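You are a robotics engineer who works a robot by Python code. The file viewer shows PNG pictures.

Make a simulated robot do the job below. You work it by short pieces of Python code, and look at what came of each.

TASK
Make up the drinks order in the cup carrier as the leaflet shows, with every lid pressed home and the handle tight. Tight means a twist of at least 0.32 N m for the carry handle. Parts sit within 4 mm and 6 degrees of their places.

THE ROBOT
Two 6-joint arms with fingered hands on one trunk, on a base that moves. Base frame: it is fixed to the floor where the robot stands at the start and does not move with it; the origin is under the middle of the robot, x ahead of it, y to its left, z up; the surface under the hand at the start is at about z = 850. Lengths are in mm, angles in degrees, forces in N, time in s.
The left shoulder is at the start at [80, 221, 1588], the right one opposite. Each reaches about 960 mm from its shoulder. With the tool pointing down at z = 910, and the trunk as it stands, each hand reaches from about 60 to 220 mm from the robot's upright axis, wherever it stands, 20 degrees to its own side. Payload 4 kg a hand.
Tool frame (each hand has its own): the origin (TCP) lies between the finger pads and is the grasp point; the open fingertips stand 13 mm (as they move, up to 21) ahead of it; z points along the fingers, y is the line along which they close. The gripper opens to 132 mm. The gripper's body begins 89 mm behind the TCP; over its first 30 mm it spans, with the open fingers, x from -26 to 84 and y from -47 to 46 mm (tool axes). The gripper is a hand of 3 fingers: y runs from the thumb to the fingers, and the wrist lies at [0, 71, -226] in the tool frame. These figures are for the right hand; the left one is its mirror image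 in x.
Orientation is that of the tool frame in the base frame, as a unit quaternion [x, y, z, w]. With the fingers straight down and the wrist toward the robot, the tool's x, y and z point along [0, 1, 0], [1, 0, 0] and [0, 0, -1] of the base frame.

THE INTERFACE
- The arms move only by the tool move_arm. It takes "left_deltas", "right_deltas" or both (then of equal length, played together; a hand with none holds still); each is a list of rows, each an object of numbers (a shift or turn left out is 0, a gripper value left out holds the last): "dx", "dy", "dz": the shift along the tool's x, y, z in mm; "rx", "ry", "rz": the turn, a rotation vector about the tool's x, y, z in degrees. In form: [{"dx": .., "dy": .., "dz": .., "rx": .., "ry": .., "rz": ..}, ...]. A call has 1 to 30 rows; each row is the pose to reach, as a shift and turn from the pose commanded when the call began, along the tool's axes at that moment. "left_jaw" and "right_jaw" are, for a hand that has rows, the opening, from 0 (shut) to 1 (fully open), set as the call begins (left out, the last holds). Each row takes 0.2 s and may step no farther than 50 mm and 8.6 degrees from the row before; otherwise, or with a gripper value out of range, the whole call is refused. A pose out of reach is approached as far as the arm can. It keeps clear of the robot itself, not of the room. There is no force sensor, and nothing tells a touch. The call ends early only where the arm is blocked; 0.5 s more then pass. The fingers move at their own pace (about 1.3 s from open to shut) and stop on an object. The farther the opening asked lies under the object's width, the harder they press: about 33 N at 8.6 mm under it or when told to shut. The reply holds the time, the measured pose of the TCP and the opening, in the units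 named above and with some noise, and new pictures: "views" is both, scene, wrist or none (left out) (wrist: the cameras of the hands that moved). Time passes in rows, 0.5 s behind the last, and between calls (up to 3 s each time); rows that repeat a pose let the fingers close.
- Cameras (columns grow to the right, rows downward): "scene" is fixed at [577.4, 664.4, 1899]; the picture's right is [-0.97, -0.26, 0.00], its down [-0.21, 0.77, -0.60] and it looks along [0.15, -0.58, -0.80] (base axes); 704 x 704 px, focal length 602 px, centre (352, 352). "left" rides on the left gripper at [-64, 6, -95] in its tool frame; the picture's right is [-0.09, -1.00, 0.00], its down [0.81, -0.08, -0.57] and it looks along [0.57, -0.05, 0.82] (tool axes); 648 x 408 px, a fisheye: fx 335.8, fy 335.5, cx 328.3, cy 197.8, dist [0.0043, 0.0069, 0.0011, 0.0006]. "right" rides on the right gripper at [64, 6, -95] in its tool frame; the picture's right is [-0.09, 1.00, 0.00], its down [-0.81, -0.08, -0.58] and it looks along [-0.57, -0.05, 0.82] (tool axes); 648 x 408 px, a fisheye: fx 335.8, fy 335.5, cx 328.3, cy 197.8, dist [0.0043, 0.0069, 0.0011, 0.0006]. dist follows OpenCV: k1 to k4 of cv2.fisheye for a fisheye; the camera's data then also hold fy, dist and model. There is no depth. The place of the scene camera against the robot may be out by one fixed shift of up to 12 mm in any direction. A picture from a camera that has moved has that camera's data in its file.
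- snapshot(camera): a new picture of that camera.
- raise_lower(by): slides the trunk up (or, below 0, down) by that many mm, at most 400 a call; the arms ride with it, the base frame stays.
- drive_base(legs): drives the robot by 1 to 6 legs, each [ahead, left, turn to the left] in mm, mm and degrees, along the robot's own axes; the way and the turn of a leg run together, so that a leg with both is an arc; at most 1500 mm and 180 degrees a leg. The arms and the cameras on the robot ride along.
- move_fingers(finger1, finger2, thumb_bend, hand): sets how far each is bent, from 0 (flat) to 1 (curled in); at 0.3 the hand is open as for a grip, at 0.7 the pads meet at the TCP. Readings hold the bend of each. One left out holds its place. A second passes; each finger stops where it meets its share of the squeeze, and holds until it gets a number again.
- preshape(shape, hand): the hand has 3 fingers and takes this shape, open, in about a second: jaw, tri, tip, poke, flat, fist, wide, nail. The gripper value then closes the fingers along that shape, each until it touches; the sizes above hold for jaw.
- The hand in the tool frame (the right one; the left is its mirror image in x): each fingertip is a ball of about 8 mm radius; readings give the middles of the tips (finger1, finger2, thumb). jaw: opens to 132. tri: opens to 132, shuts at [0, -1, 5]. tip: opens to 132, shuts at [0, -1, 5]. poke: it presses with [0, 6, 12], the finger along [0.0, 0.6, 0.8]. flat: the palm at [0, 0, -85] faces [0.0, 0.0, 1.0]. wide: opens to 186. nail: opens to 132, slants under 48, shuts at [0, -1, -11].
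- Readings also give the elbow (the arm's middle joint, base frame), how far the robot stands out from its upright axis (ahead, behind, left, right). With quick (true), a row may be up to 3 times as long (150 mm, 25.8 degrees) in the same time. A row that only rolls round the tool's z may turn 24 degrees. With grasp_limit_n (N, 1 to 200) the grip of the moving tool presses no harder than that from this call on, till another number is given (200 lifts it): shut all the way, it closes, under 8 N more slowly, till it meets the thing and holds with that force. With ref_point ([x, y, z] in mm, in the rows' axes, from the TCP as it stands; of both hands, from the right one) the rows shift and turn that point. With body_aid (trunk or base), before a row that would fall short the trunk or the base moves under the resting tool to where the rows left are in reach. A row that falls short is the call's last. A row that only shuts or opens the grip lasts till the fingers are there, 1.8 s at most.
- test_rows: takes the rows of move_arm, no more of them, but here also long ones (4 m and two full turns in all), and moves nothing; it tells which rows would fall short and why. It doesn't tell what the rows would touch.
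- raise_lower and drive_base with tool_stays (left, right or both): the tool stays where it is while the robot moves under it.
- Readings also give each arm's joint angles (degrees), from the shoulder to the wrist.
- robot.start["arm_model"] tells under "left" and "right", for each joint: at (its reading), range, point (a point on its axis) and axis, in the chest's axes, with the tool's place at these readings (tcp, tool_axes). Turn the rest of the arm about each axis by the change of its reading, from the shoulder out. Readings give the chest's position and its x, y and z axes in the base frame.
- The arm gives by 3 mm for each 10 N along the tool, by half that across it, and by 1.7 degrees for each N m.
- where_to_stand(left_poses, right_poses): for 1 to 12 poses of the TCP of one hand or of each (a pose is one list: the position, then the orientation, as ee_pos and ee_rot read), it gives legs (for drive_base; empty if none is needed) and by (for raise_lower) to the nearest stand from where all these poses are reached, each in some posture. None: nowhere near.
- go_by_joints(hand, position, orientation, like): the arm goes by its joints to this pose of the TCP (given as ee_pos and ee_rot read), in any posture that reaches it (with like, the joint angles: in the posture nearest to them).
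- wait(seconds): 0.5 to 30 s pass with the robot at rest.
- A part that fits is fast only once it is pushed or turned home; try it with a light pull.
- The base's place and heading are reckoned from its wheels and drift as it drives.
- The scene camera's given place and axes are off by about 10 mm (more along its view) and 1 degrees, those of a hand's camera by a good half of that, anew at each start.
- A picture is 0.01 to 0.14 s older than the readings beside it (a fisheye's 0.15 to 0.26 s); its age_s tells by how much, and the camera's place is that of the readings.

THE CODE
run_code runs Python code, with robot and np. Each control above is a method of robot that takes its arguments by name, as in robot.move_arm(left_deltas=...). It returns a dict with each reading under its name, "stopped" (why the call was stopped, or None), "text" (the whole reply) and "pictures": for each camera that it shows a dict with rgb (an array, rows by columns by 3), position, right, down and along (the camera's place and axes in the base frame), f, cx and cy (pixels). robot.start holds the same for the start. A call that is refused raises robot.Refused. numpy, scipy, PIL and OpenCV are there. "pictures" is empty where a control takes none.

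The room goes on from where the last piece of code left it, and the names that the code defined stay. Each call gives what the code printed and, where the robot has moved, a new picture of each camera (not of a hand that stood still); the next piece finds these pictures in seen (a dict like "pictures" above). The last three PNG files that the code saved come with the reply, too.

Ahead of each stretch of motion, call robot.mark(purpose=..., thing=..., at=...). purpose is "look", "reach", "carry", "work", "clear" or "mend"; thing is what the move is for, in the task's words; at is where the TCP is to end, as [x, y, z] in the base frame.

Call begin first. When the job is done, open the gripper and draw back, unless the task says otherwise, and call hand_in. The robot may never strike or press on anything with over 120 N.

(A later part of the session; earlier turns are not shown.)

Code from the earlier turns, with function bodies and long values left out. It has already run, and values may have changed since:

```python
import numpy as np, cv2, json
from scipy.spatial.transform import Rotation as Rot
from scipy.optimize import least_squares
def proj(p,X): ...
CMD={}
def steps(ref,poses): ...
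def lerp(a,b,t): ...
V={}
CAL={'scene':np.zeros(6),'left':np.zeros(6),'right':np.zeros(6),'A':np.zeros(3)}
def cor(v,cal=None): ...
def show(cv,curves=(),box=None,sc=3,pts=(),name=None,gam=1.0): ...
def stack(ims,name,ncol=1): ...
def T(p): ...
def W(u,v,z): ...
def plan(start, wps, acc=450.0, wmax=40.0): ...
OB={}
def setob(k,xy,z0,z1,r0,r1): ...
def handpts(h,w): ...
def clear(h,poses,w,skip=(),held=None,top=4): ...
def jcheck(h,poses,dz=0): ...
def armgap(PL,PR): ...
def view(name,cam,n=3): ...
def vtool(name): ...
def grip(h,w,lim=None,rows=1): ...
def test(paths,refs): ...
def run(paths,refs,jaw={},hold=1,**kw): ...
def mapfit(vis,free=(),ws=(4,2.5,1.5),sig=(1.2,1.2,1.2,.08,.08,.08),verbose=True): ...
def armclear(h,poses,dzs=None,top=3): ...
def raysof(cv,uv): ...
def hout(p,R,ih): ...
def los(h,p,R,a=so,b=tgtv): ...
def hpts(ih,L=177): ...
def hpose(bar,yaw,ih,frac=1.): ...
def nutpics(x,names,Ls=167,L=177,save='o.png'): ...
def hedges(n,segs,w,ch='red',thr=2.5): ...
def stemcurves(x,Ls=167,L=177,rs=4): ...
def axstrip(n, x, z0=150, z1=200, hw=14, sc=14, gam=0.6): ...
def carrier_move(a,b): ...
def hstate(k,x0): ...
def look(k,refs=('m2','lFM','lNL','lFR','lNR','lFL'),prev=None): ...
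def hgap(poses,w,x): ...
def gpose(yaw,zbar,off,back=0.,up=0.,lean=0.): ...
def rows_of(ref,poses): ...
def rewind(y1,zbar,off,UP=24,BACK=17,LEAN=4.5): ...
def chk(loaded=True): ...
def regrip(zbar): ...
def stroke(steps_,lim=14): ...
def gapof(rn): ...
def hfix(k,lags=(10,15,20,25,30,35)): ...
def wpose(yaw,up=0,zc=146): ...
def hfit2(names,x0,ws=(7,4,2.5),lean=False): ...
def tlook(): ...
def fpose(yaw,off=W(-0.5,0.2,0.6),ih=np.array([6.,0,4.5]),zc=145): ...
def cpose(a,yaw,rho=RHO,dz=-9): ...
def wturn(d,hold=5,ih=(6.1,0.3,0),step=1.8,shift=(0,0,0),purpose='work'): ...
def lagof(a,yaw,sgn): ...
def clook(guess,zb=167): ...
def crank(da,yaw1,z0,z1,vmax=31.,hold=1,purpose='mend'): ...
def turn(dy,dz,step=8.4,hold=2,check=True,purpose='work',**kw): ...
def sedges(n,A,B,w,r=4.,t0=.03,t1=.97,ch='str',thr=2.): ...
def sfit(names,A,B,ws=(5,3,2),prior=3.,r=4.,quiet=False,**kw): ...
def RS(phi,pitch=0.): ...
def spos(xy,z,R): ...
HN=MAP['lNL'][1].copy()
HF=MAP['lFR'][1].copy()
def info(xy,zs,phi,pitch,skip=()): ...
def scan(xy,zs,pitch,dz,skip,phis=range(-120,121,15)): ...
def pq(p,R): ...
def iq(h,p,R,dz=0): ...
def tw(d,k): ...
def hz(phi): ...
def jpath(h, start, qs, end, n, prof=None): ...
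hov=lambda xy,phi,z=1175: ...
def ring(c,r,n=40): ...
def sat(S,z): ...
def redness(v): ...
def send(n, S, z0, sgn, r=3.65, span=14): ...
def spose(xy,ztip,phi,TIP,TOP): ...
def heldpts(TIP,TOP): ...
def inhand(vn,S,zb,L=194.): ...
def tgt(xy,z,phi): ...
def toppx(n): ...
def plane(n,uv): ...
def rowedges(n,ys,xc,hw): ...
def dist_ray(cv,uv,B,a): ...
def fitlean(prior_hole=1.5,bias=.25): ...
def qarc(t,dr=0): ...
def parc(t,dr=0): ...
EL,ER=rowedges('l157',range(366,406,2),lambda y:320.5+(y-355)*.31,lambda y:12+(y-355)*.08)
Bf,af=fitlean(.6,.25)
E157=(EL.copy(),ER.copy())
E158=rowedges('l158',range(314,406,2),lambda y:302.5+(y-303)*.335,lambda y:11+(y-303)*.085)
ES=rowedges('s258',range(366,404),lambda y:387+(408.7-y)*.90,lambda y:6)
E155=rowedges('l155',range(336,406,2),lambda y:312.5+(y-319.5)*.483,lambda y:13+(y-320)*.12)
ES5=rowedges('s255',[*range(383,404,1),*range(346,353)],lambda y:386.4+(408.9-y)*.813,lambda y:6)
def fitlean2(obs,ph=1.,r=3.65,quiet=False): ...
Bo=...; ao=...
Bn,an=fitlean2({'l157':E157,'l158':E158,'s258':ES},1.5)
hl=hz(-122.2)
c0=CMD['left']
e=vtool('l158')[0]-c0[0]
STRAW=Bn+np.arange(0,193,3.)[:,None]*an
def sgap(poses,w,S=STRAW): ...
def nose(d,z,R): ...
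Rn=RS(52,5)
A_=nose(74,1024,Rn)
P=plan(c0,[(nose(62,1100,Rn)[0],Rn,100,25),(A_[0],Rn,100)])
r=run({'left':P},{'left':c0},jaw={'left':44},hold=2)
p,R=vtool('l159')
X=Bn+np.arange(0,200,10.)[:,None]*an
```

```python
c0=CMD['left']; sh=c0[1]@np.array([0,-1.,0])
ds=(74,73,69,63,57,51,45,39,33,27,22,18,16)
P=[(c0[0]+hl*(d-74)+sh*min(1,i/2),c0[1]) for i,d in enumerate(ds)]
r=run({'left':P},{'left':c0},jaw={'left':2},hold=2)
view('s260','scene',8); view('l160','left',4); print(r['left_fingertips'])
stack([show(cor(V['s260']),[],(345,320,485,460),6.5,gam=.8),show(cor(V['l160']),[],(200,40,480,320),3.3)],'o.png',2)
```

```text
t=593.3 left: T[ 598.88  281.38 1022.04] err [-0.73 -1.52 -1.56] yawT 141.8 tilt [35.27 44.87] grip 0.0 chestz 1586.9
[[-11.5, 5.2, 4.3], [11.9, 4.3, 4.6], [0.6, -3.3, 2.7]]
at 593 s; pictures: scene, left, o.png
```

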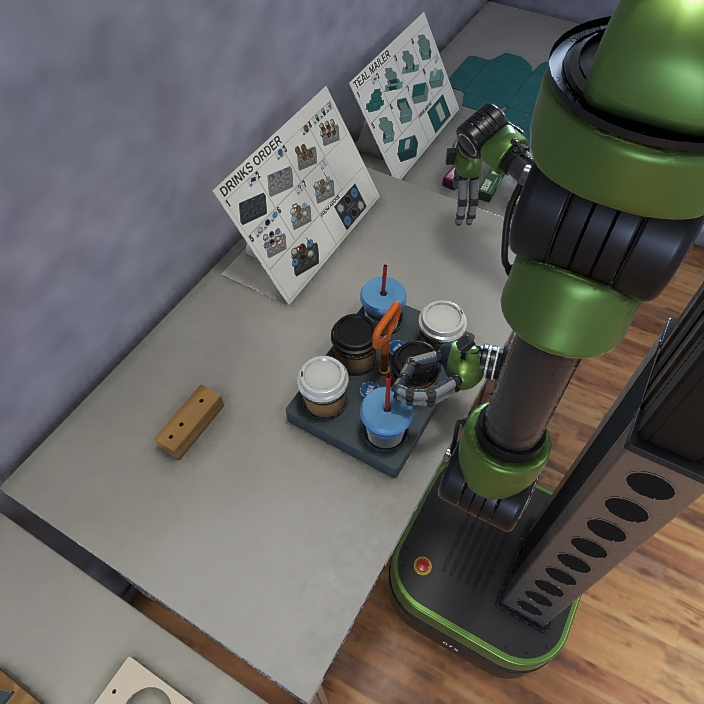

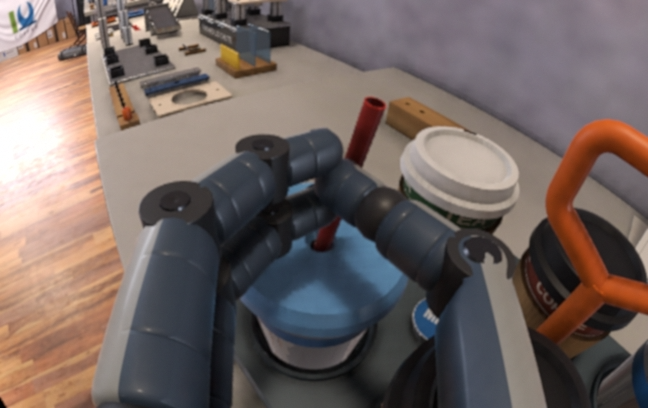

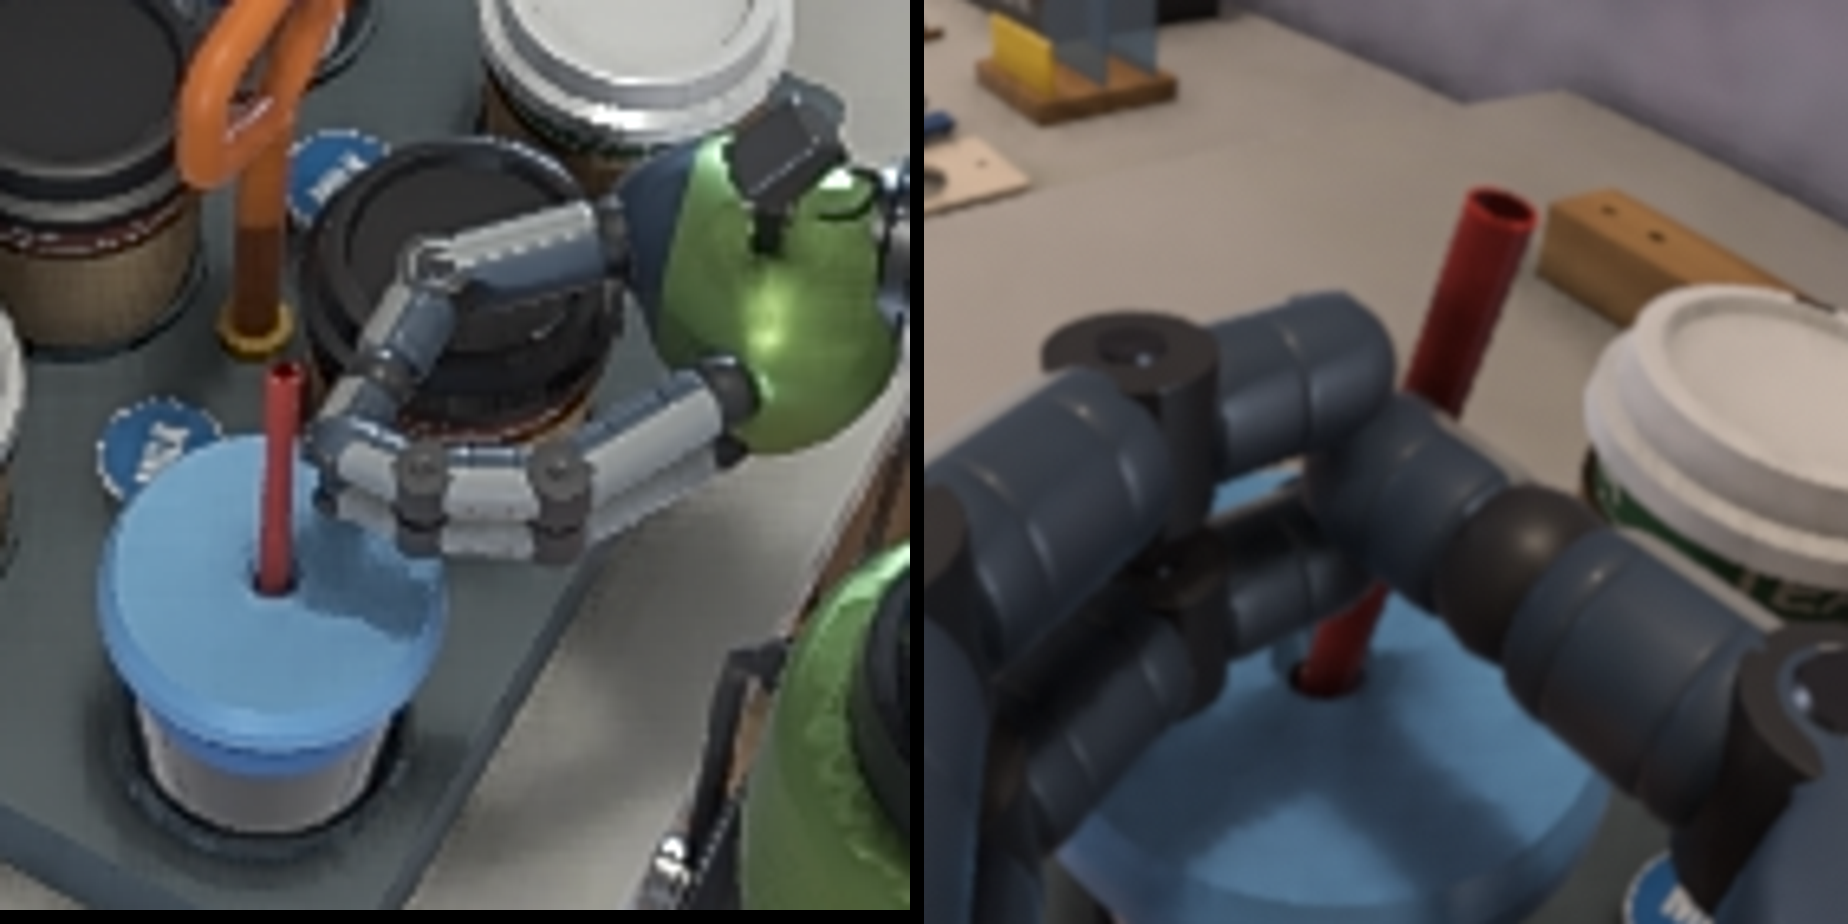

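```python
CAL['l160']=CAL['l159'].copy(); mapfit({'l160':['lNL','lFL']})
p,R=vtool('l160'); e=p-CMD['left'][0]; print('e',T(e))
cl=cor(V['l160']); cs=cor(V['s260'])
def tri2(obs):
    A=np.zeros((3,3)); b=np.zeros(3)
    for cv,uv in obs:
        d=raysof(cv,np.array([uv],float))[0]; M=np.eye(3)-np.outer(d,d); w=cv['f']/np.linalg.norm(cv['position']-HN); A+=M*w*w; b+=M@cv['position']*w*w
    return np.linalg.solve(A,b)
TP=tri2([(cl,(200+(1503-924)/3.3-.5,40+208/3.3-.5)),(cs,(345+284/6.5-.5,320+373/6.5-.5))]); print('top',T(TP),T(TP-HN))
EA=rowedges('l160',[*range(112,158,2),*range(232,246,2)],lambda y:374-(y-104)*.362,lambda y:16)
EB=rowedges('s260',range(382,408),lambda y:388.2-(y-377)*.055,lambda y:5)
Bf=np.r_[HN[:2],971]; af=(TP-Bf)/np.linalg.norm(TP-Bf)
Bn,an=fitlean2({'l160':EA,'s260':EB},3.)
L_=(TP-Bn)@an; print('length above 971',L_,'top',T(Bn+an*L_),'tip if 191',T(Bn+an*(L_-191)-np.r_[HN[:2],0]))
X=Bn+np.arange(0,90,5.)[:,None]*an
stack([show(cs,[X,ring(Bn+an*L_,3.65)],(360,365,420,425),14,gam=.8),show(cl,[X,ring(Bn+an*L_,3.65)],(260,80,440,270),4.5)],'o.png',2)
```

```text
l160 [-0.31  2.26  2.69] [ 0.03 -0.01 -0.06] [('lNL', 17, 0.67), ('lFL', 32, 0.19), ('lFL', 78, 0.16), ('lFL', 69, 0.21)]
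e [-1.04  0.69  1.08]
top [ 618.07  287.65 1051.41] [  7.17 -13.1   88.88]
['l160', 's260'] at 971 [ 1.3  -2.29] tilt 8.9 heading -58.0 rms 2.27 [0.29 2.04 0.05 0.06]
length above 971 81.34367927704248 top [ 618.91  287.75 1051.36] tip if 191 [ -7.74  12.16 862.68]
at 593 s; pictures: o.png
```

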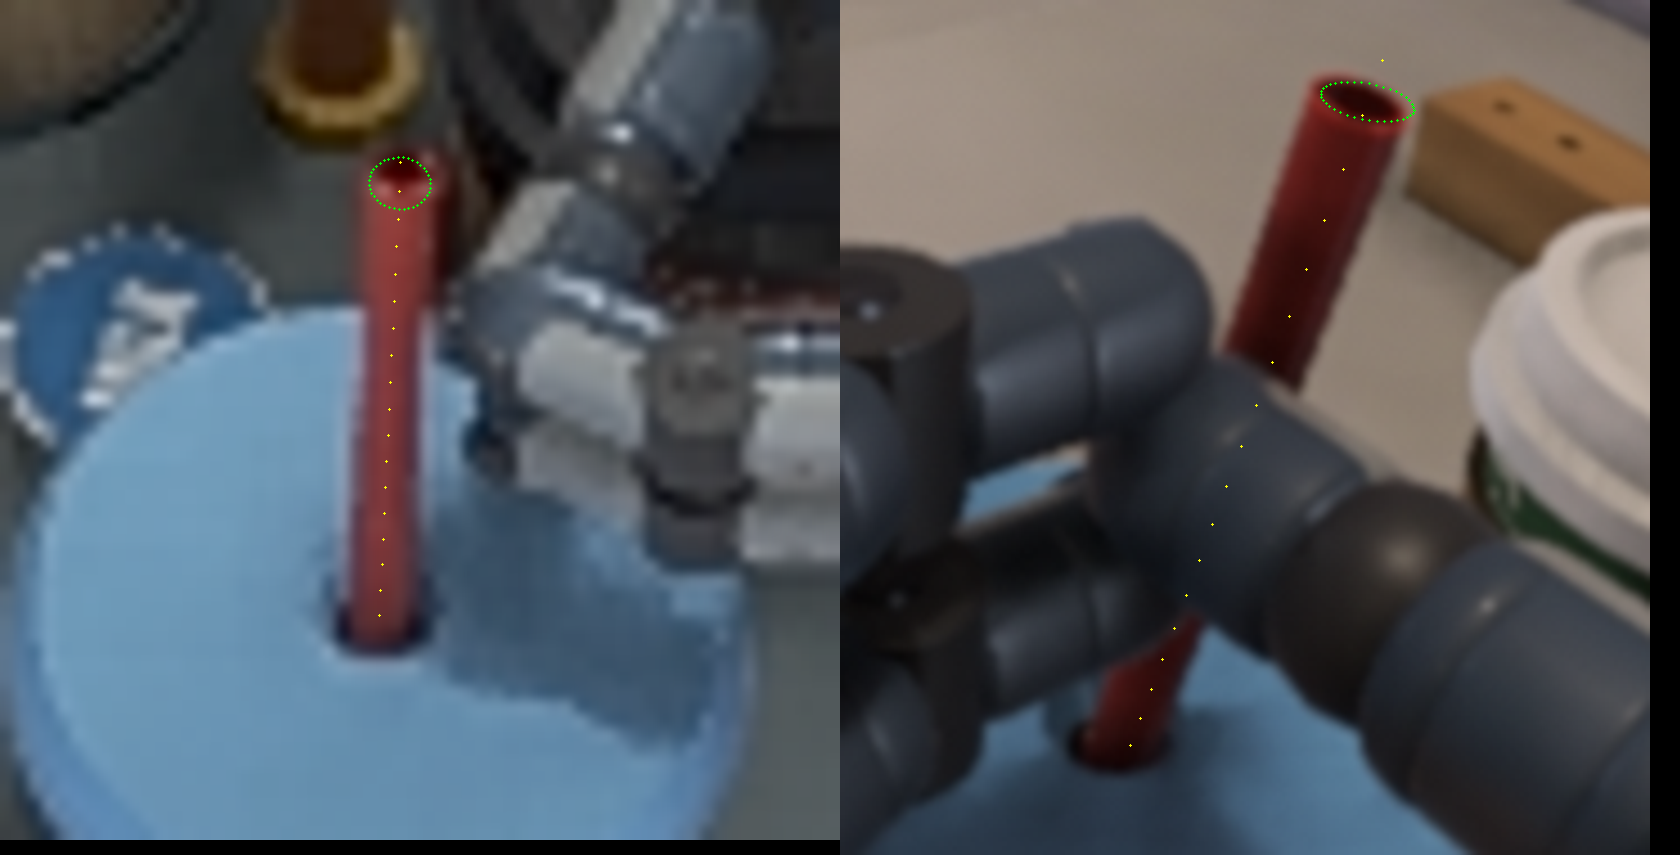

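```python
Bn=np.r_[(HN+W(.7,-1.3,0))[:2],971]; an=(TP-Bn)/np.linalg.norm(TP-Bn); print('tilt',np.degrees(np.arccos(an[2])),[(s_,(R.T@(Bn+an*s_-p)).round(1).tolist()) for s_ in (42,54,66,81)])
def Ralong(a,phi,relp):
    x=-a; z=hz(phi)-(hz(phi)@x)*x; z/=np.linalg.norm(z); return np.c_[x,np.cross(z,x),z]@Rot.from_euler('y',relp,degrees=True).as_matrix()
Rg=Ralong(an,52,3); gp=Bn+an*57; Gp=gp-Rg@np.array([0,-.3,4.7])-e
c0=CMD['left']; back=(c0[0]-hz(52)*3,c0[1]); STRAW=Bn+np.arange(0,82,2.)[:,None]*an
mid=(Gp-hz(52)*14,lerp(c0,(Gp,Rg),.7)[1])
P=[back,lerp(back,mid,.3),lerp(back,mid,.7),mid,lerp(mid,(Gp,Rg),.4),lerp(mid,(Gp,Rg),.8),(Gp,Rg)]
print(steps(c0,P),sgap(P,30,STRAW),clear('left',P,30,skip=('T2',)),armclear('left',P),jcheck('left',P))
r=run({'left':P},{'left':c0},jaw={'left':30},hold=2)
view('s261','scene',8); view('l161','left',4); print(r['left_fingertips'])
CAL['l161']=CAL['l160'].copy(); mapfit({'l161':['lNL','lFL']})
p,R=vtool('l161'); e=p-CMD['left'][0]; print('e',T(e))
Sx=sfit(['s261','l161'],Bn+an*76,Bn+an*8,ws=(8,4,2.5),r=3.65)
a2=(Sx[0]-Sx[1])/np.linalg.norm(Sx[0]-Sx[1]); B2=sat(Sx,971); print('tilt',np.degrees(np.arccos(a2[2])),T(B2-HN),[(s_,(R.T@(B2+a2*s_-p)).round(1).tolist()) for s_ in (45,57,69,81)])
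X=B2+np.arange(0,82,5.)[:,None]*a2
stack([show(cor(V['s261']),[X],(355,350,445,440),10,gam=.8),show(cor(V['l161']),[X],(240,80,440,290),4.3)],'o.png',2)
```

```text
tilt 9.503687490645154 [(42, [10.6, -6.8, 18.8]), (54, [-1.1, -8.6, 17.0]), (66, [-12.8, -10.4, 15.2]), (81, [-27.5, -12.7, 12.9])]
(np.float64(5.599999999999972), np.float64(2.927636122439941)) ([9, 10, 13, 15, 12, 11, 11], np.float64(8.9)) {'cNM': 11, 'handle': 24, 'cNL': 25, 'stem': 40} {'cNM': 39, 'slNM': 67, 'cNR': 75} margin 17 maxstep 3 elbow z 1214 q [-86. -15.   0.  80.  98.  94.  19.]
t=595.2 left: T[ 613.98  286.11 1025.66] err [-0.05 -0.89 -0.46] yawT 142.1 tilt [35.29 45.14] grip 30.8 chestz 1586.9
[[-11.9, 22.6, 4.3], [12.2, 23.5, 5.1], [0.2, -24.3, 4.1]]
l161 [-1.82  2.14  1.42] [-0.07 -0.16 -0.01] [('lNL', 22, 0.56), ('lNL', 17, 0.23), ('lNL', 22, 0.19), ('lNL', 7, 0.92), ('lFL', 11, 0.31), ('lFL', 78, 0.15), ('lFL', 70, 0.22)]
e [-1.57  1.1   1.06]
top [ 618.48  289.87 1045.96] bottom [612.48 298.75 978.89] bias [-0.04  0.34] [('s261', 9), ('s261', 9), ('l161', 50), ('l161', 50)] rms 0.29
tilt 9.080027249904909 [ 0.87 -0.96  8.47] [(45, [11.8, -0.8, 6.5]), (57, [-0.2, -0.8, 6.0]), (69, [-12.2, -0.8, 5.5]), (81, [-24.1, -0.8, 5.1])]
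at 595 s; pictures: scene, left, o.png
```

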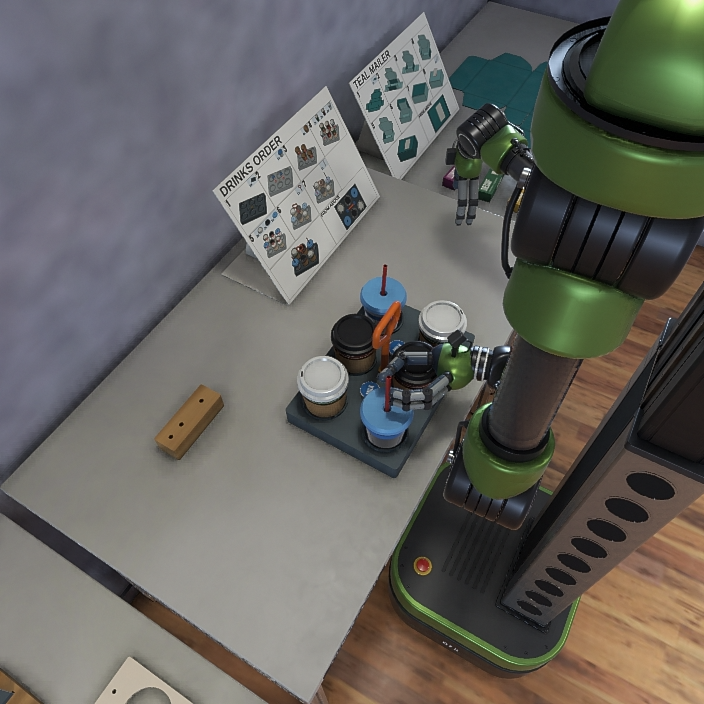

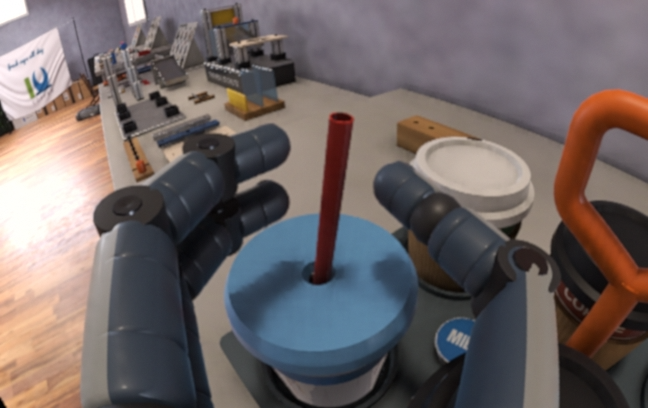

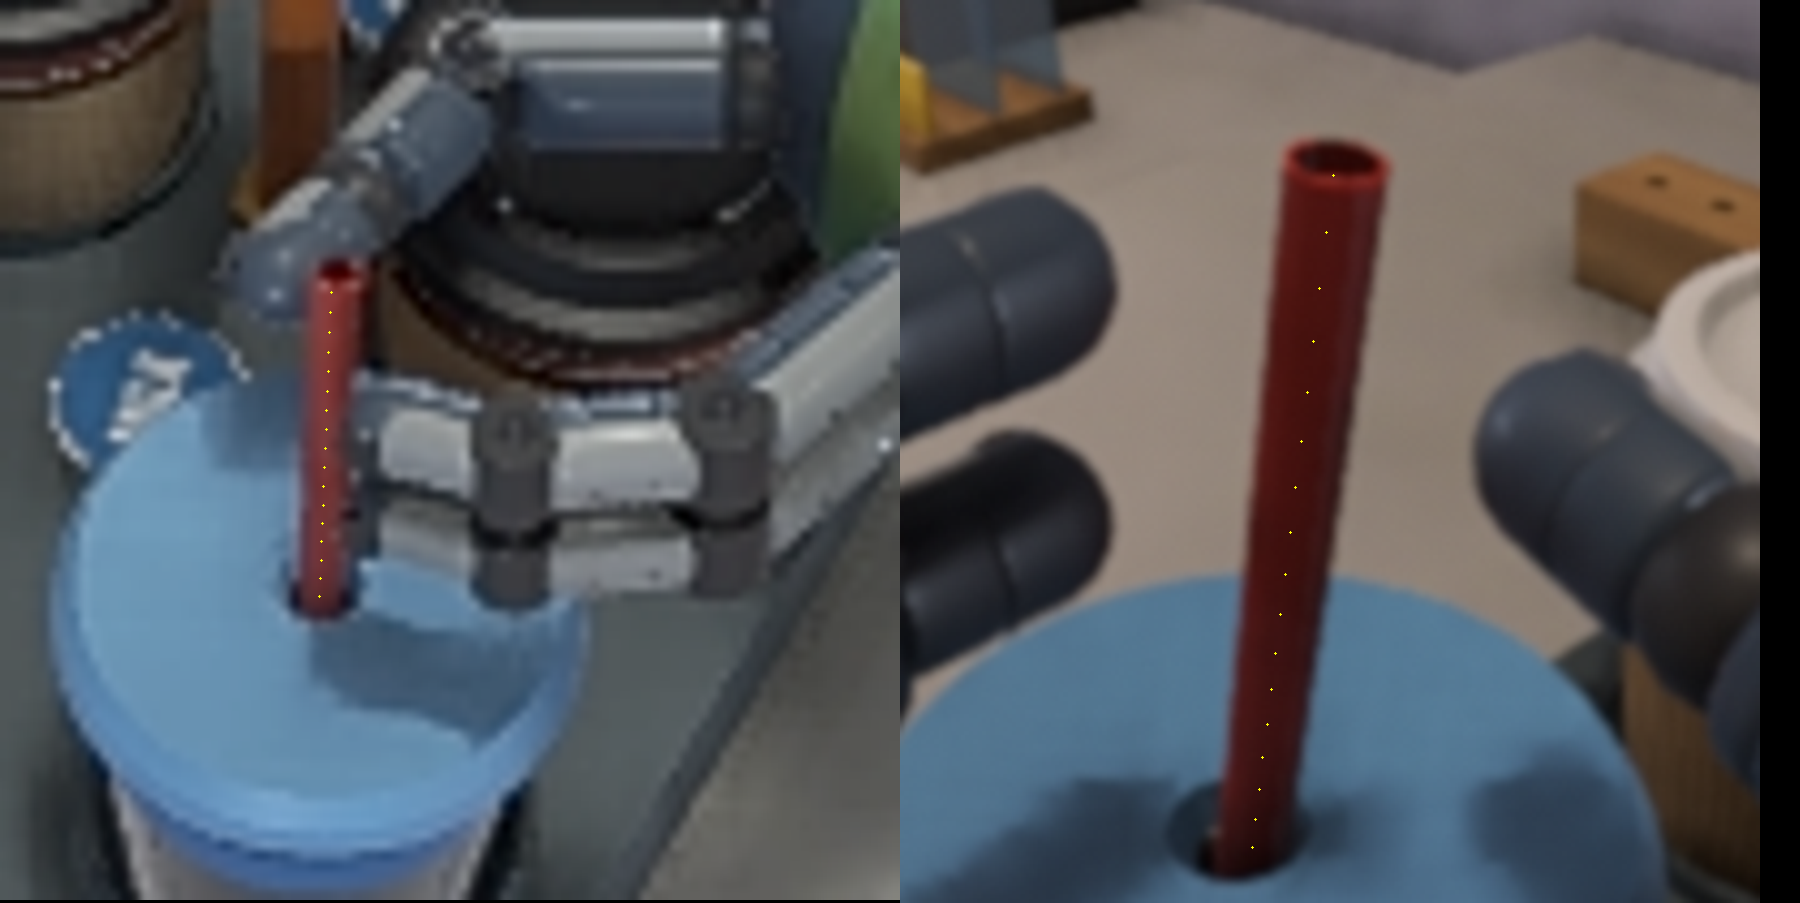

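```python
r=grip('left',0,lim=8)
view('s262','scene',8); view('l162','left',4)
CAL['l162']=CAL['l161'].copy(); mapfit({'l162':['lNL','lFL']})
p,R=vtool('l162'); e=p-CMD['left'][0]; print('e',T(e))
Sx=sfit(['s262','l162'],B2+a2*76,B2+a2*8,ws=(6,4,2.5),r=3.65)
a2=(Sx[0]-Sx[1])/np.linalg.norm(Sx[0]-Sx[1]); B2=sat(Sx,971); print('tilt',np.degrees(np.arccos(a2[2])),T(B2-HN),[(s_,(R.T@(B2+a2*s_-p)).round(1).tolist()) for s_ in (45,57,69,81)])
X=B2+np.arange(0,82,5.)[:,None]*a2
stack([show(cor(V['s262']),[X],(355,350,445,440),10,gam=.8),show(cor(V['l162']),[X],(240,80,440,290),4.3)],'o.png',2)
```

```text
t 597.0 grip 4.9 tips [[-11.4, 9.4, 4.5], [11.9, 9.4, 5.0], [0.0, -11.8, 2.6]] pos [ 614.04  285.86 1027.2 ] None
l162 [-0.87  2.25  2.19] [-0.04 -0.1  -0.08] [('lNL', 20, 0.65), ('lNL', 21, 0.15), ('lFL', 13, 0.18), ('lFL', 77, 0.13), ('lFL', 66, 0.22)]
e [-0.61  1.27  1.99]
top [ 619.58  288.95 1046.05] bottom [612.75 298.64 978.9 ] bias [0.08 0.5 ] [('s262', 5), ('s262', 9), ('l162', 41), ('l162', 12)] rms 0.46
tilt 10.008975890953314 [ 1.04 -0.98  8.47] [(45, [12.8, -1.2, 5.8]), (57, [0.8, -1.4, 5.3]), (69, [-11.2, -1.5, 4.8]), (81, [-23.2, -1.7, 4.3])]
at 597 s; pictures: scene, left, o.png
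```

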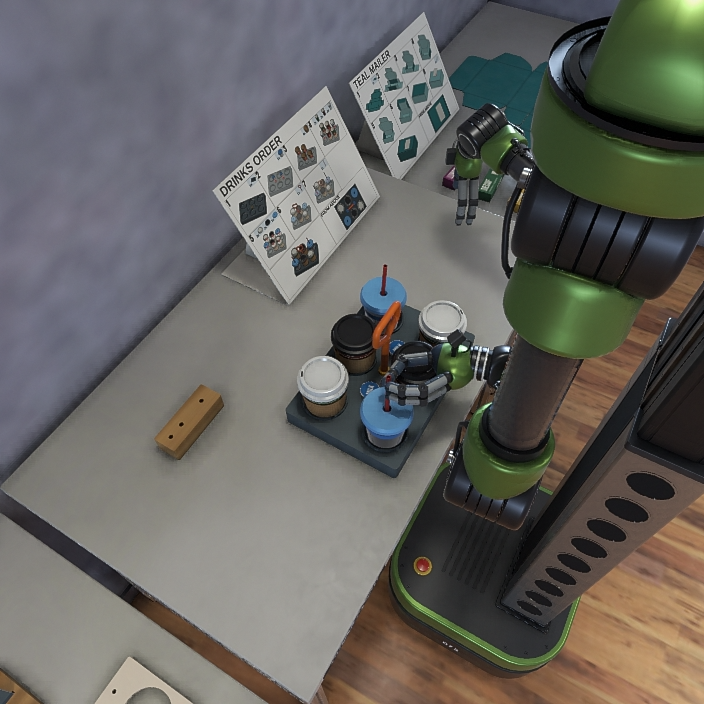

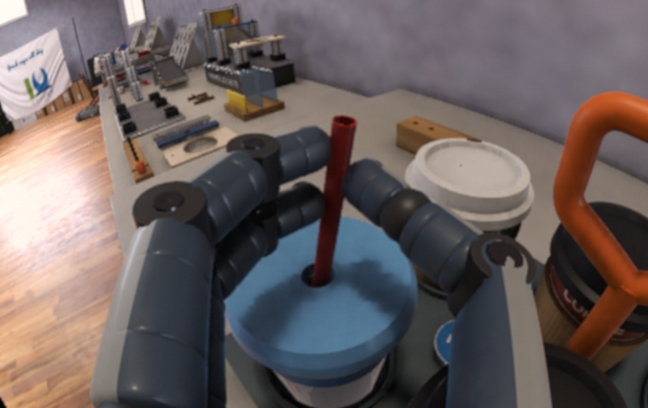

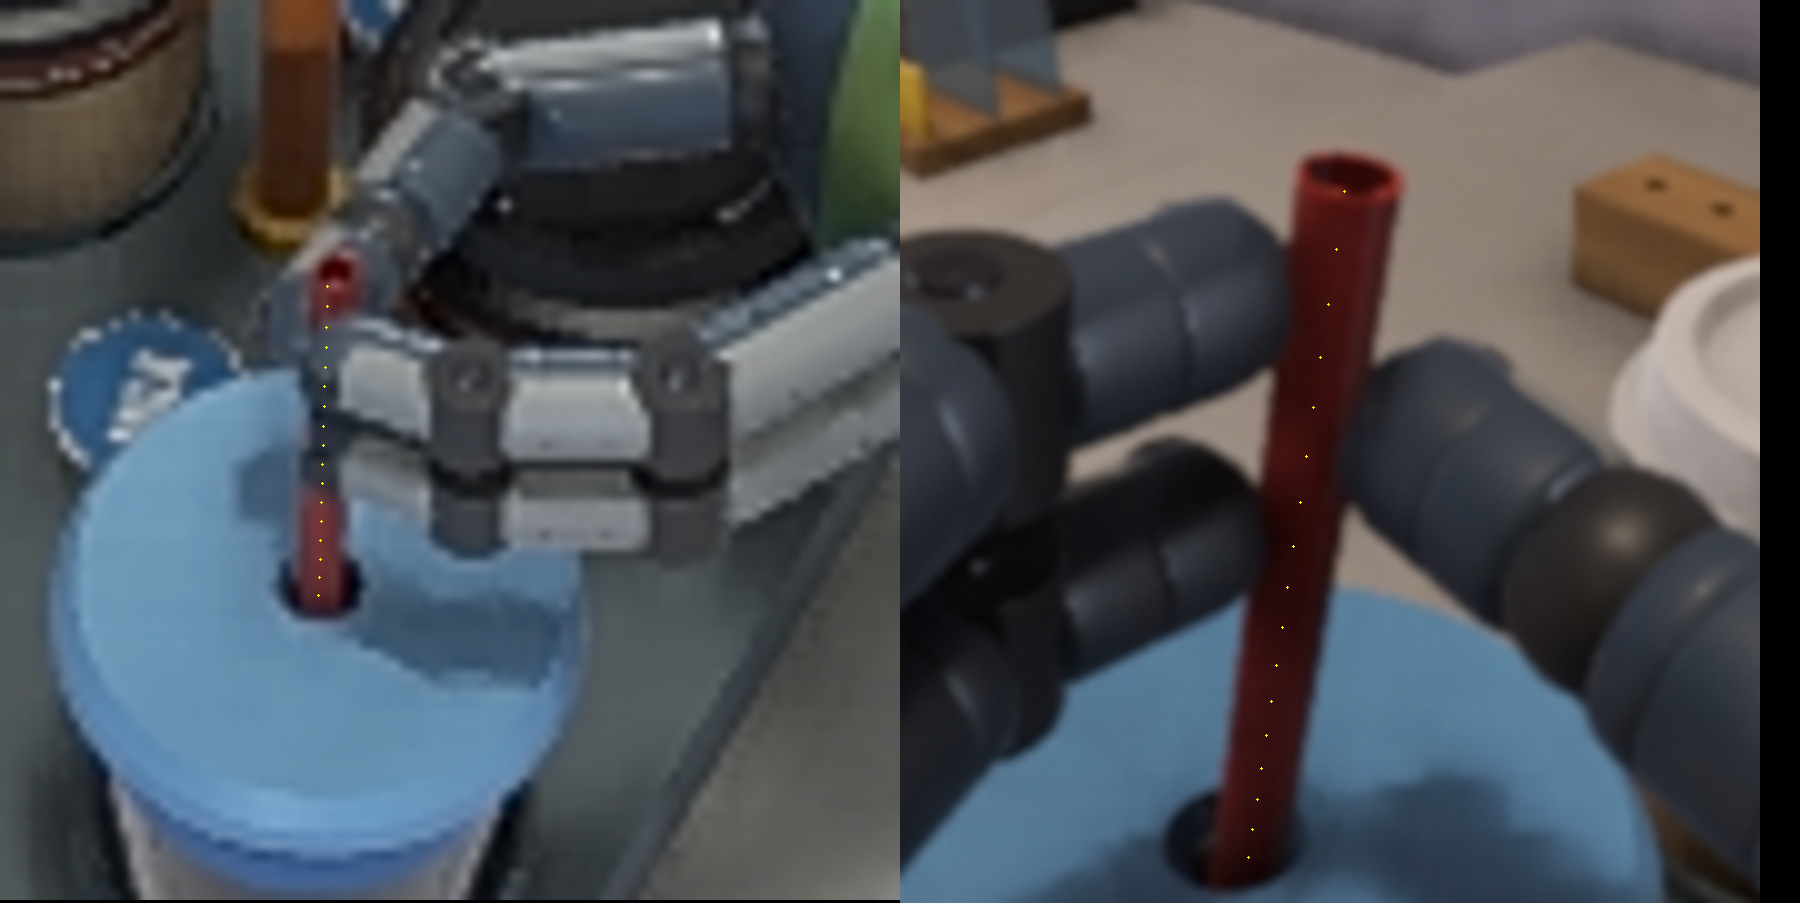

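```python
c0=CMD['left']; e=np.array(W(-.9,1.2,1.3)); Re=vtool('l162')[1]@c0[1].T; print(np.degrees(Rot.from_matrix(Re).as_rotvec()))
GI=np.array([.8,-1.2,5.2]); AI=np.array([-36,-.35,-2.1]); AI/=np.linalg.norm(AI)   # in-hand point (57 above the hole) and axis
Ra=Re@c0[1]; a0=Ra@AI; k=np.cross(a0,[0,0,1.]); ang=np.arcsin(np.linalg.norm(k)); k/=np.linalg.norm(k); print('turn',np.degrees(ang))
piv0=c0[0]+e+Ra@(GI-AI*57); piv1=np.r_[HN[:2],piv0[2]]; print('pivot',T(piv0-HN))
def upright(t,lift):
    Rk=Rot.from_rotvec(k*ang*t).as_matrix()@Ra; pv=piv0+(piv1-piv0)*t
    return pv+Rk@(AI*(57+lift)-GI)-e,Re.T@Rk
P=[upright(0,3),upright(.08,6),upright(.3,7),upright(.55,7),upright(.8,7),upright(1,7)]
print(steps(c0,P),clear('left',P,6,skip=('T2',)))
r=run({'left':P},{'left':c0},hold=2)
view('s263','scene',8); view('l163','left',4); print(r['left_fingertips'])
CAL['l163']=CAL['l162'].copy(); mapfit({'l163':['lNL','lFL']})
p,R=vtool('l163'); e=p-CMD['left'][0]; print('e',T(e))
Sx=sfit(['s263','l163'],np.r_[HN[:2],1055],np.r_[HN[:2],979],ws=(6,4,2.5),r=3.65)
a2=(Sx[0]-Sx[1])/np.linalg.norm(Sx[0]-Sx[1]); B2=sat(Sx,971); print('lean',np.degrees(T(a2)[:2]),T(B2-HN),[(s_,(R.T@(B2+a2*s_-p)).round(1).tolist()) for s_ in (52,64,76,88)], 'grip point',T(p+R@GI-HN))
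X=B2+np.arange(0,90,5.)[:,None]*a2
stack([show(cor(V['s263']),[X],(355,350,445,440),10,gam=.8),show(cor(V['l163']),[X],(240,90,440,310),4.1)],'o.png',2)
```

```text
[-0.13  0.18 -0.05]
turn 10.060662351751073
pivot [ 1.42 -0.43  7.84]
(np.float64(3.1494748605910994), np.float64(2.5151655879377675)) {'cNM': 14, 'handle': 28, 'cNL': 33, 'stem': 40}
t=598.9 left: T[ 608.59  295.52 1034.84] err [ 0.92 -0.75  0.68] yawT 141.7 tilt [35.44 44.91] grip 4.9 chestz 1586.9
[[-11.4, 9.4, 4.5], [11.9, 9.4, 5.0], [0.0, -11.8, 2.6]]
l163 [-1.28  3.29  0.56] [-0.01 -0.23 -0.14] [('lNL', 17, 0.26), ('lNL', 8, 0.12), ('lNL', 21, 0.12), ('lNL', 7, 0.59), ('lFL', 68, 0.21), ('lFL', 67, 0.19)]
e [0.02 2.25 1.3 ]
top [ 612.    302.17 1055.  ] bottom [610.59 300.65 979.  ] bias [0.08 0.51] [('s263', 5), ('s263', 8), ('l163', 45), ('l163', 18)] rms 0.4
lean [1.06 1.15] [-0.46 -0.26  8.47] [(52, [12.2, -0.9, 5.4]), (64, [0.2, -1.1, 5.0]), (76, [-11.8, -1.2, 4.7]), (88, [-23.8, -1.3, 4.4])] grip point [ 0.93  1.04 71.86]
at 599 s; pictures: scene, left, o.png
```

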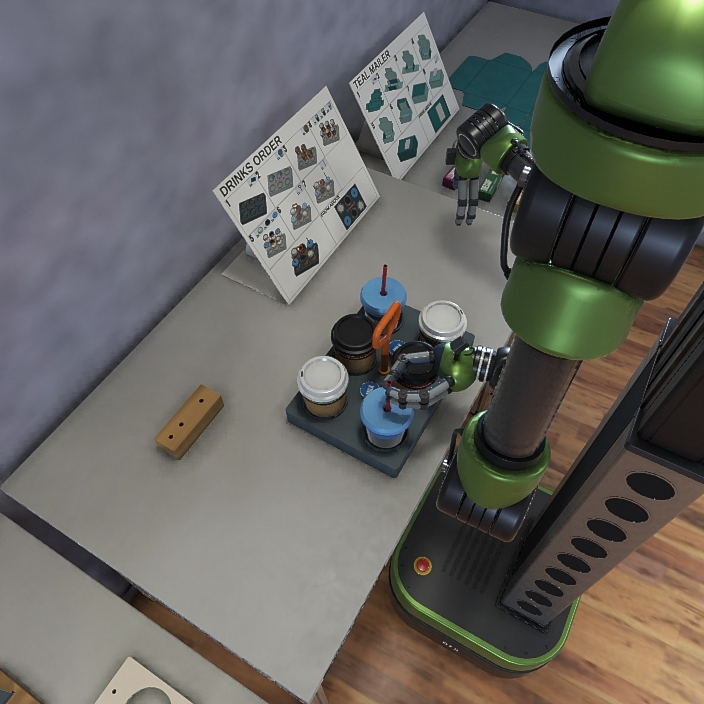

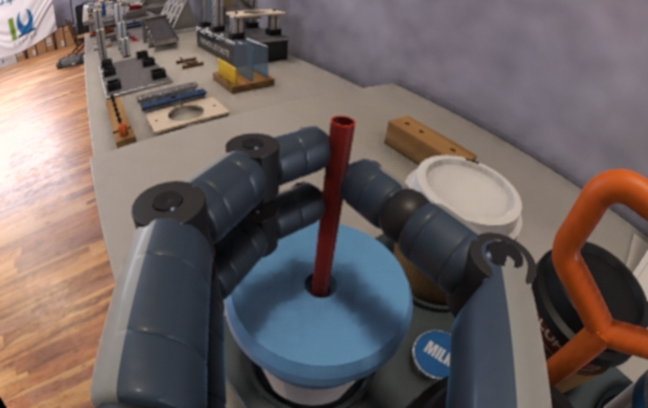

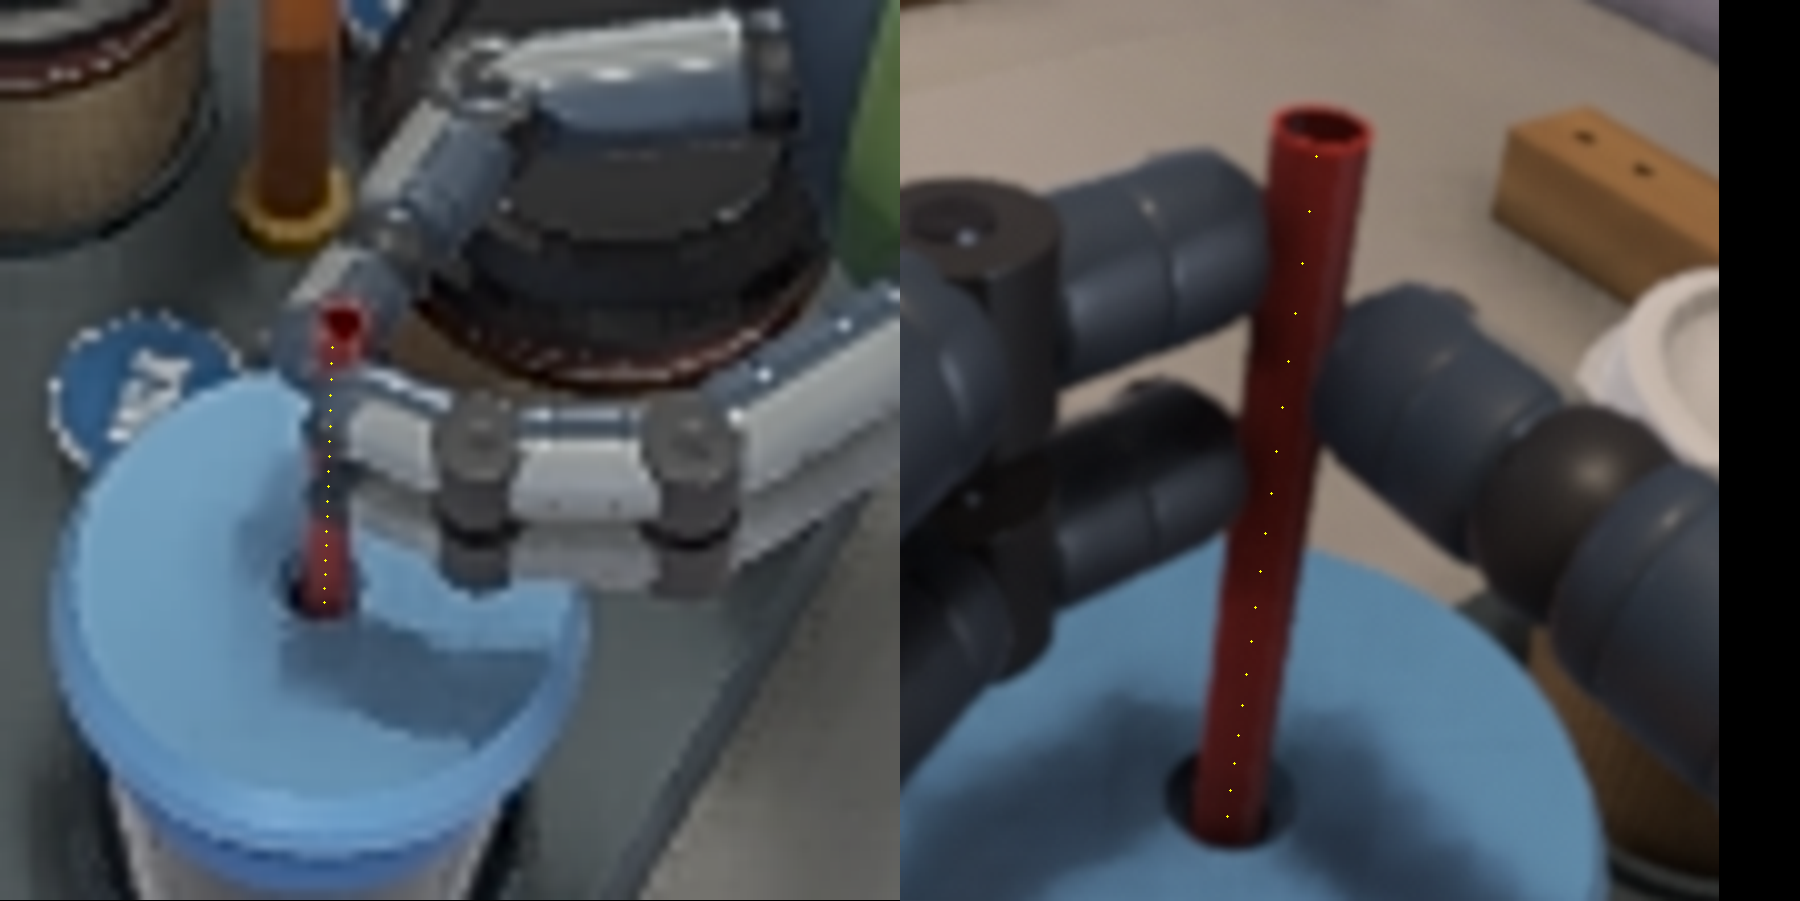

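```python
TP=tri2([(cor(V['l163']),(240+(1323-900)/4.1-.5,90+126/4.1-.5)),(cor(V['s263']),(355+34.4-.5,350+32.3-.5))]); print('top',T(TP),T(TP-HN)[:2],'at hole',T(B2-HN)[:2])
a3=(TP-B2)/np.linalg.norm(TP-B2); print('lean',np.degrees(T(a3)[:2]))
c0=CMD['left']; corr=-(TP-HN)*[1,1,0]*.6; print(T(corr))
P=[(c0[0]+corr*min(1,(i+1)/2)+[0,0,-dz],c0[1]) for i,dz in enumerate((2,4.5,7,8.5))]
robot.mark(purpose='work',thing='second straw into the near blue lid',at=list(map(float,P[-1][0])))
r=run({'left':P},{'left':c0},hold=1)
view('s264','scene',8); view('l164','left',4)
def toppx2(n):
    f=redness(V[n])[100:150,335:352].max(1); k=np.argmax(f>f.max()*.5); return round(float(100+k-1+(f.max()*.5-f[k-1])/(f[k]-f[k-1])),2)
print([toppx2(n) for n in ('l162','l163','l164')])
stack([show(cor(V['s264']),[],(355,350,445,440),10,gam=.8),show(cor(V['l164']),[],(240,90,440,310),4.1)],'o.png',2)
```

```text
top [ 610.5   300.23 1059.97] [-0.4  -0.53] at hole [-0.46 -0.26]
lean [ 0.04 -0.17]
[ 0.24  0.32 -0.  ]
t=599.9 left: T[ 607.75  296.   1027.62] err [-0.15 -0.59  1.95] yawT 141.8 tilt [35.44 44.92] grip 4.9 chestz 1587.1
[114.49, 114.62, 113.6]
at 600 s; pictures: scene, left, o.png
```

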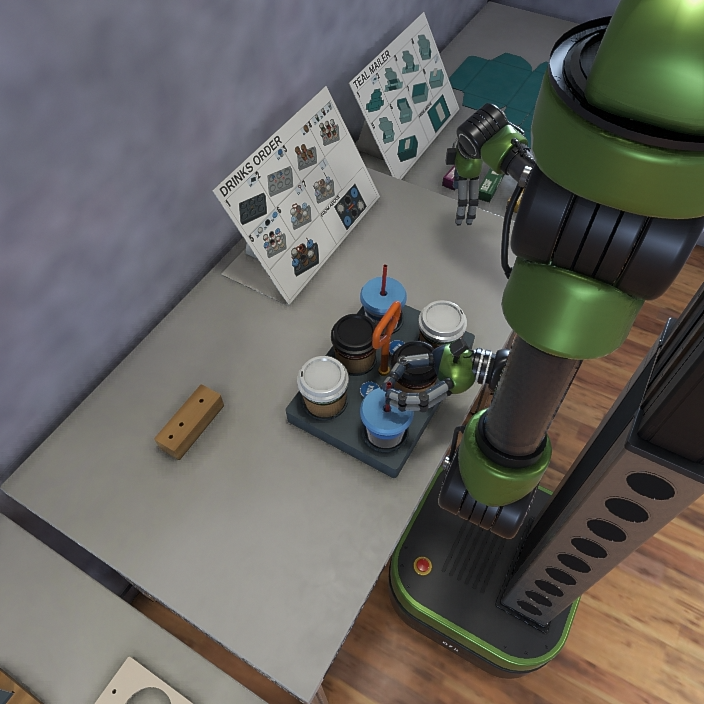

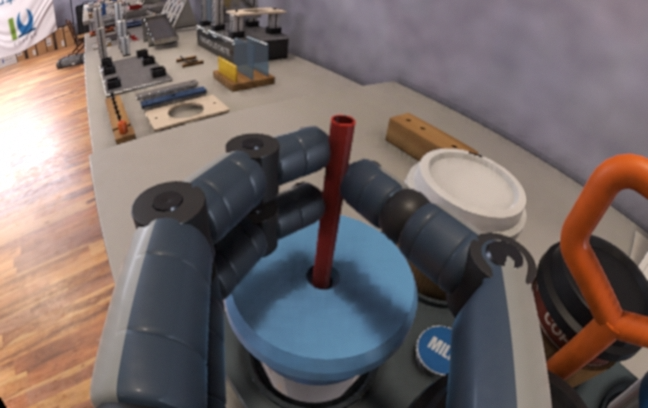

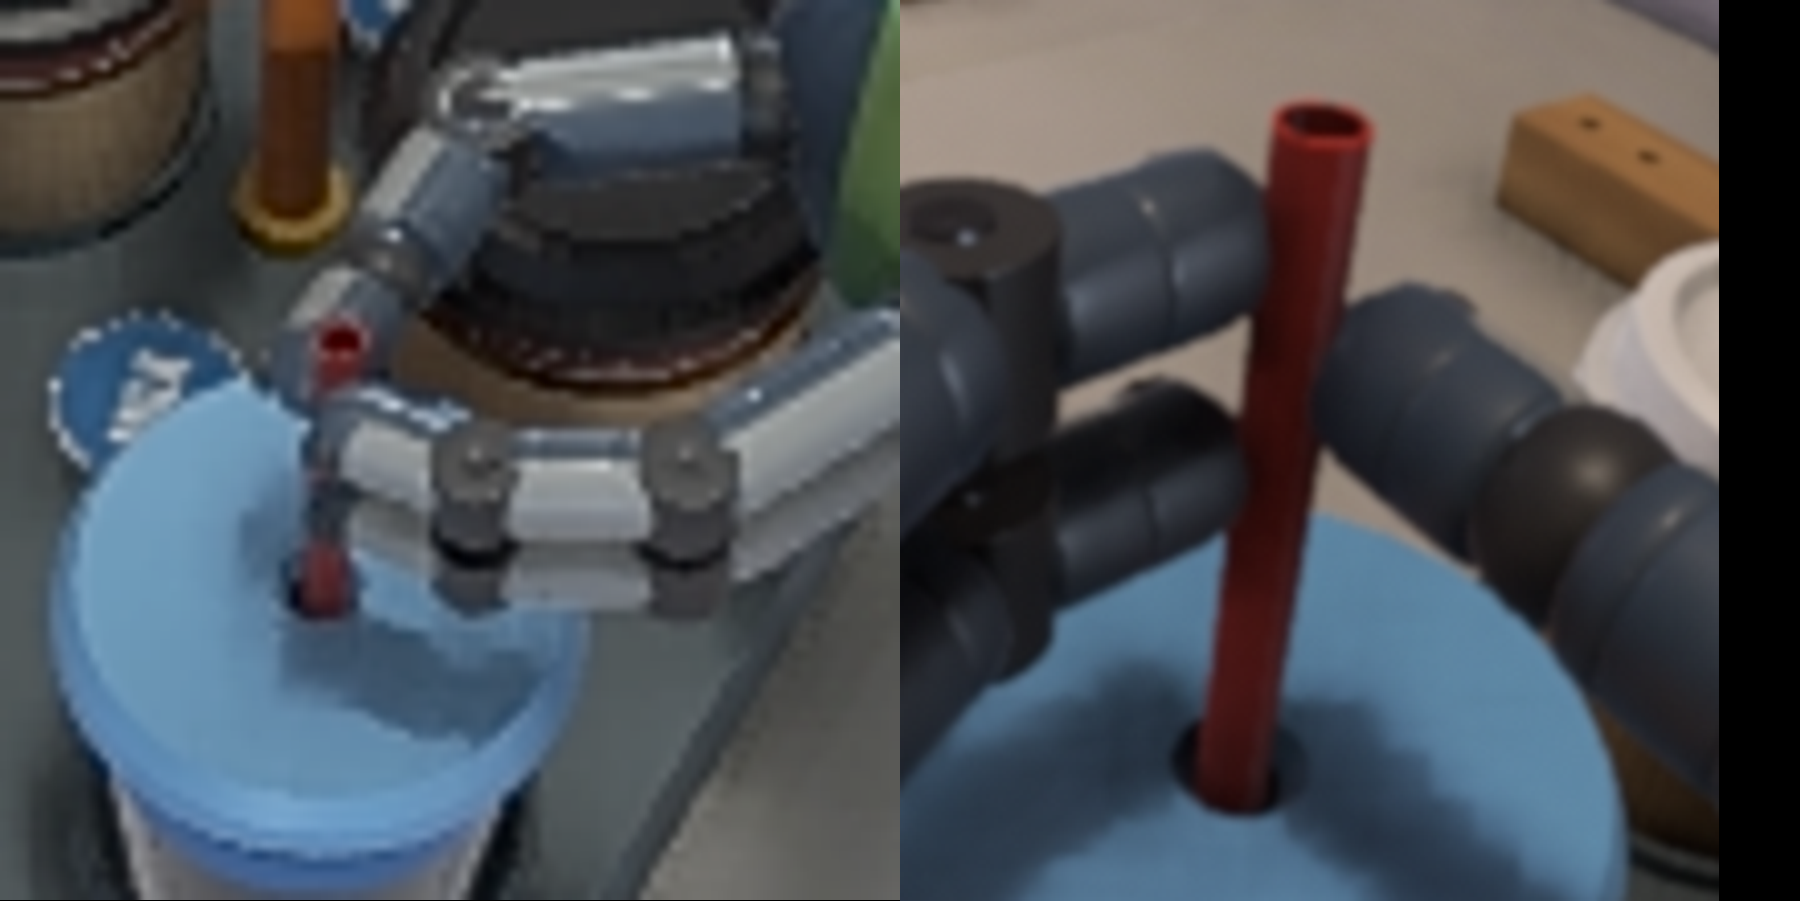

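```python
c0=CMD['left']; up=(c0[0]+[0,0,1.6],c0[1]); setob('SN',HN,970,1054,4,4); OB.pop('T2',None)
end=(up[0]+[0,0,135]-hz(52)*25+W(-10,8,0),RS(52,12))
P=[up,up]+plan(up,[(up[0]+[0,0,60],up[1],130,20),(end[0],end[1],150)])
print(len(P),clear('left',P[1:],60),clear('left',P[-1:]*2,60),jcheck('left',P),armgap(P,[CMD['right']]))
robot.mark(purpose='clear',thing='second straw',at=list(map(float,end[0])))
r=run({'left':P},{'left':c0},jaw={'left':60},hold=2)
view('s265','scene',12); view('l165','left',5)
CAL['l165']=CAL['l163'].copy(); mapfit({'l165':['lNL','lFL','m1']})
SN=sfit(['s265','l165'],np.r_[HN[:2],1048],np.r_[HN[:2],980],ws=(6,4,2.5),r=3.65)
print('at lid',T(sat(SN,971)-HN),'lean',np.degrees(T(SN[0]-SN[1])[:2]/np.linalg.norm(SN[0]-SN[1])))
cur_=[ring(np.r_[HN[:2],1053],3.65),ring(np.r_[HF[:2],1053.5],3.65)]
stack([show(cor(V['s265']),cur_,(270,245,490,485),4.2,gam=.8),show(cor(V['l165']),cur_,(220,190,440,408),4.5)],'o.png',2)
```

```text
9 {'cNM': 24, 'SN': 26, 'handle': 27, 'cNL': 29} {'handle': 100, 'SN': 102, 'cNL': 164, 'stem': 169} margin 11 maxstep 7 elbow z 1218 q [-93. -24.   0. 117.  99. 104.   7.] 88
t=602.2 left: T[ 582.42  283.97 1162.25] err [-0.09 -0.92 -0.01] yawT 142.2 tilt [34.29 44.31] grip 58.9 chestz 1586.9
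l165 [-0.43  2.63  0.57] [ 0.01 -0.17 -0.13] [('lNL', 27, 0.17), ('lNL', 17, 0.34), ('lNL', 28, 0.34), ('lFL', 25, 0.23), ('lFL', 31, 0.16), ('lFL', 25, 0.11), ('m1', 25, 0.33)]
top [ 610.69  301.01 1048.  ] bottom [610.06 300.79 980.  ] bias [0.05 0.21] [('s265', 7), ('s265', 7), ('l165', 14), ('l165', 14)] rms 0.12
at lid [-0.93  0.    8.47] lean [0.53 0.19]
at 602 s; pictures: scene, left, o.png
```

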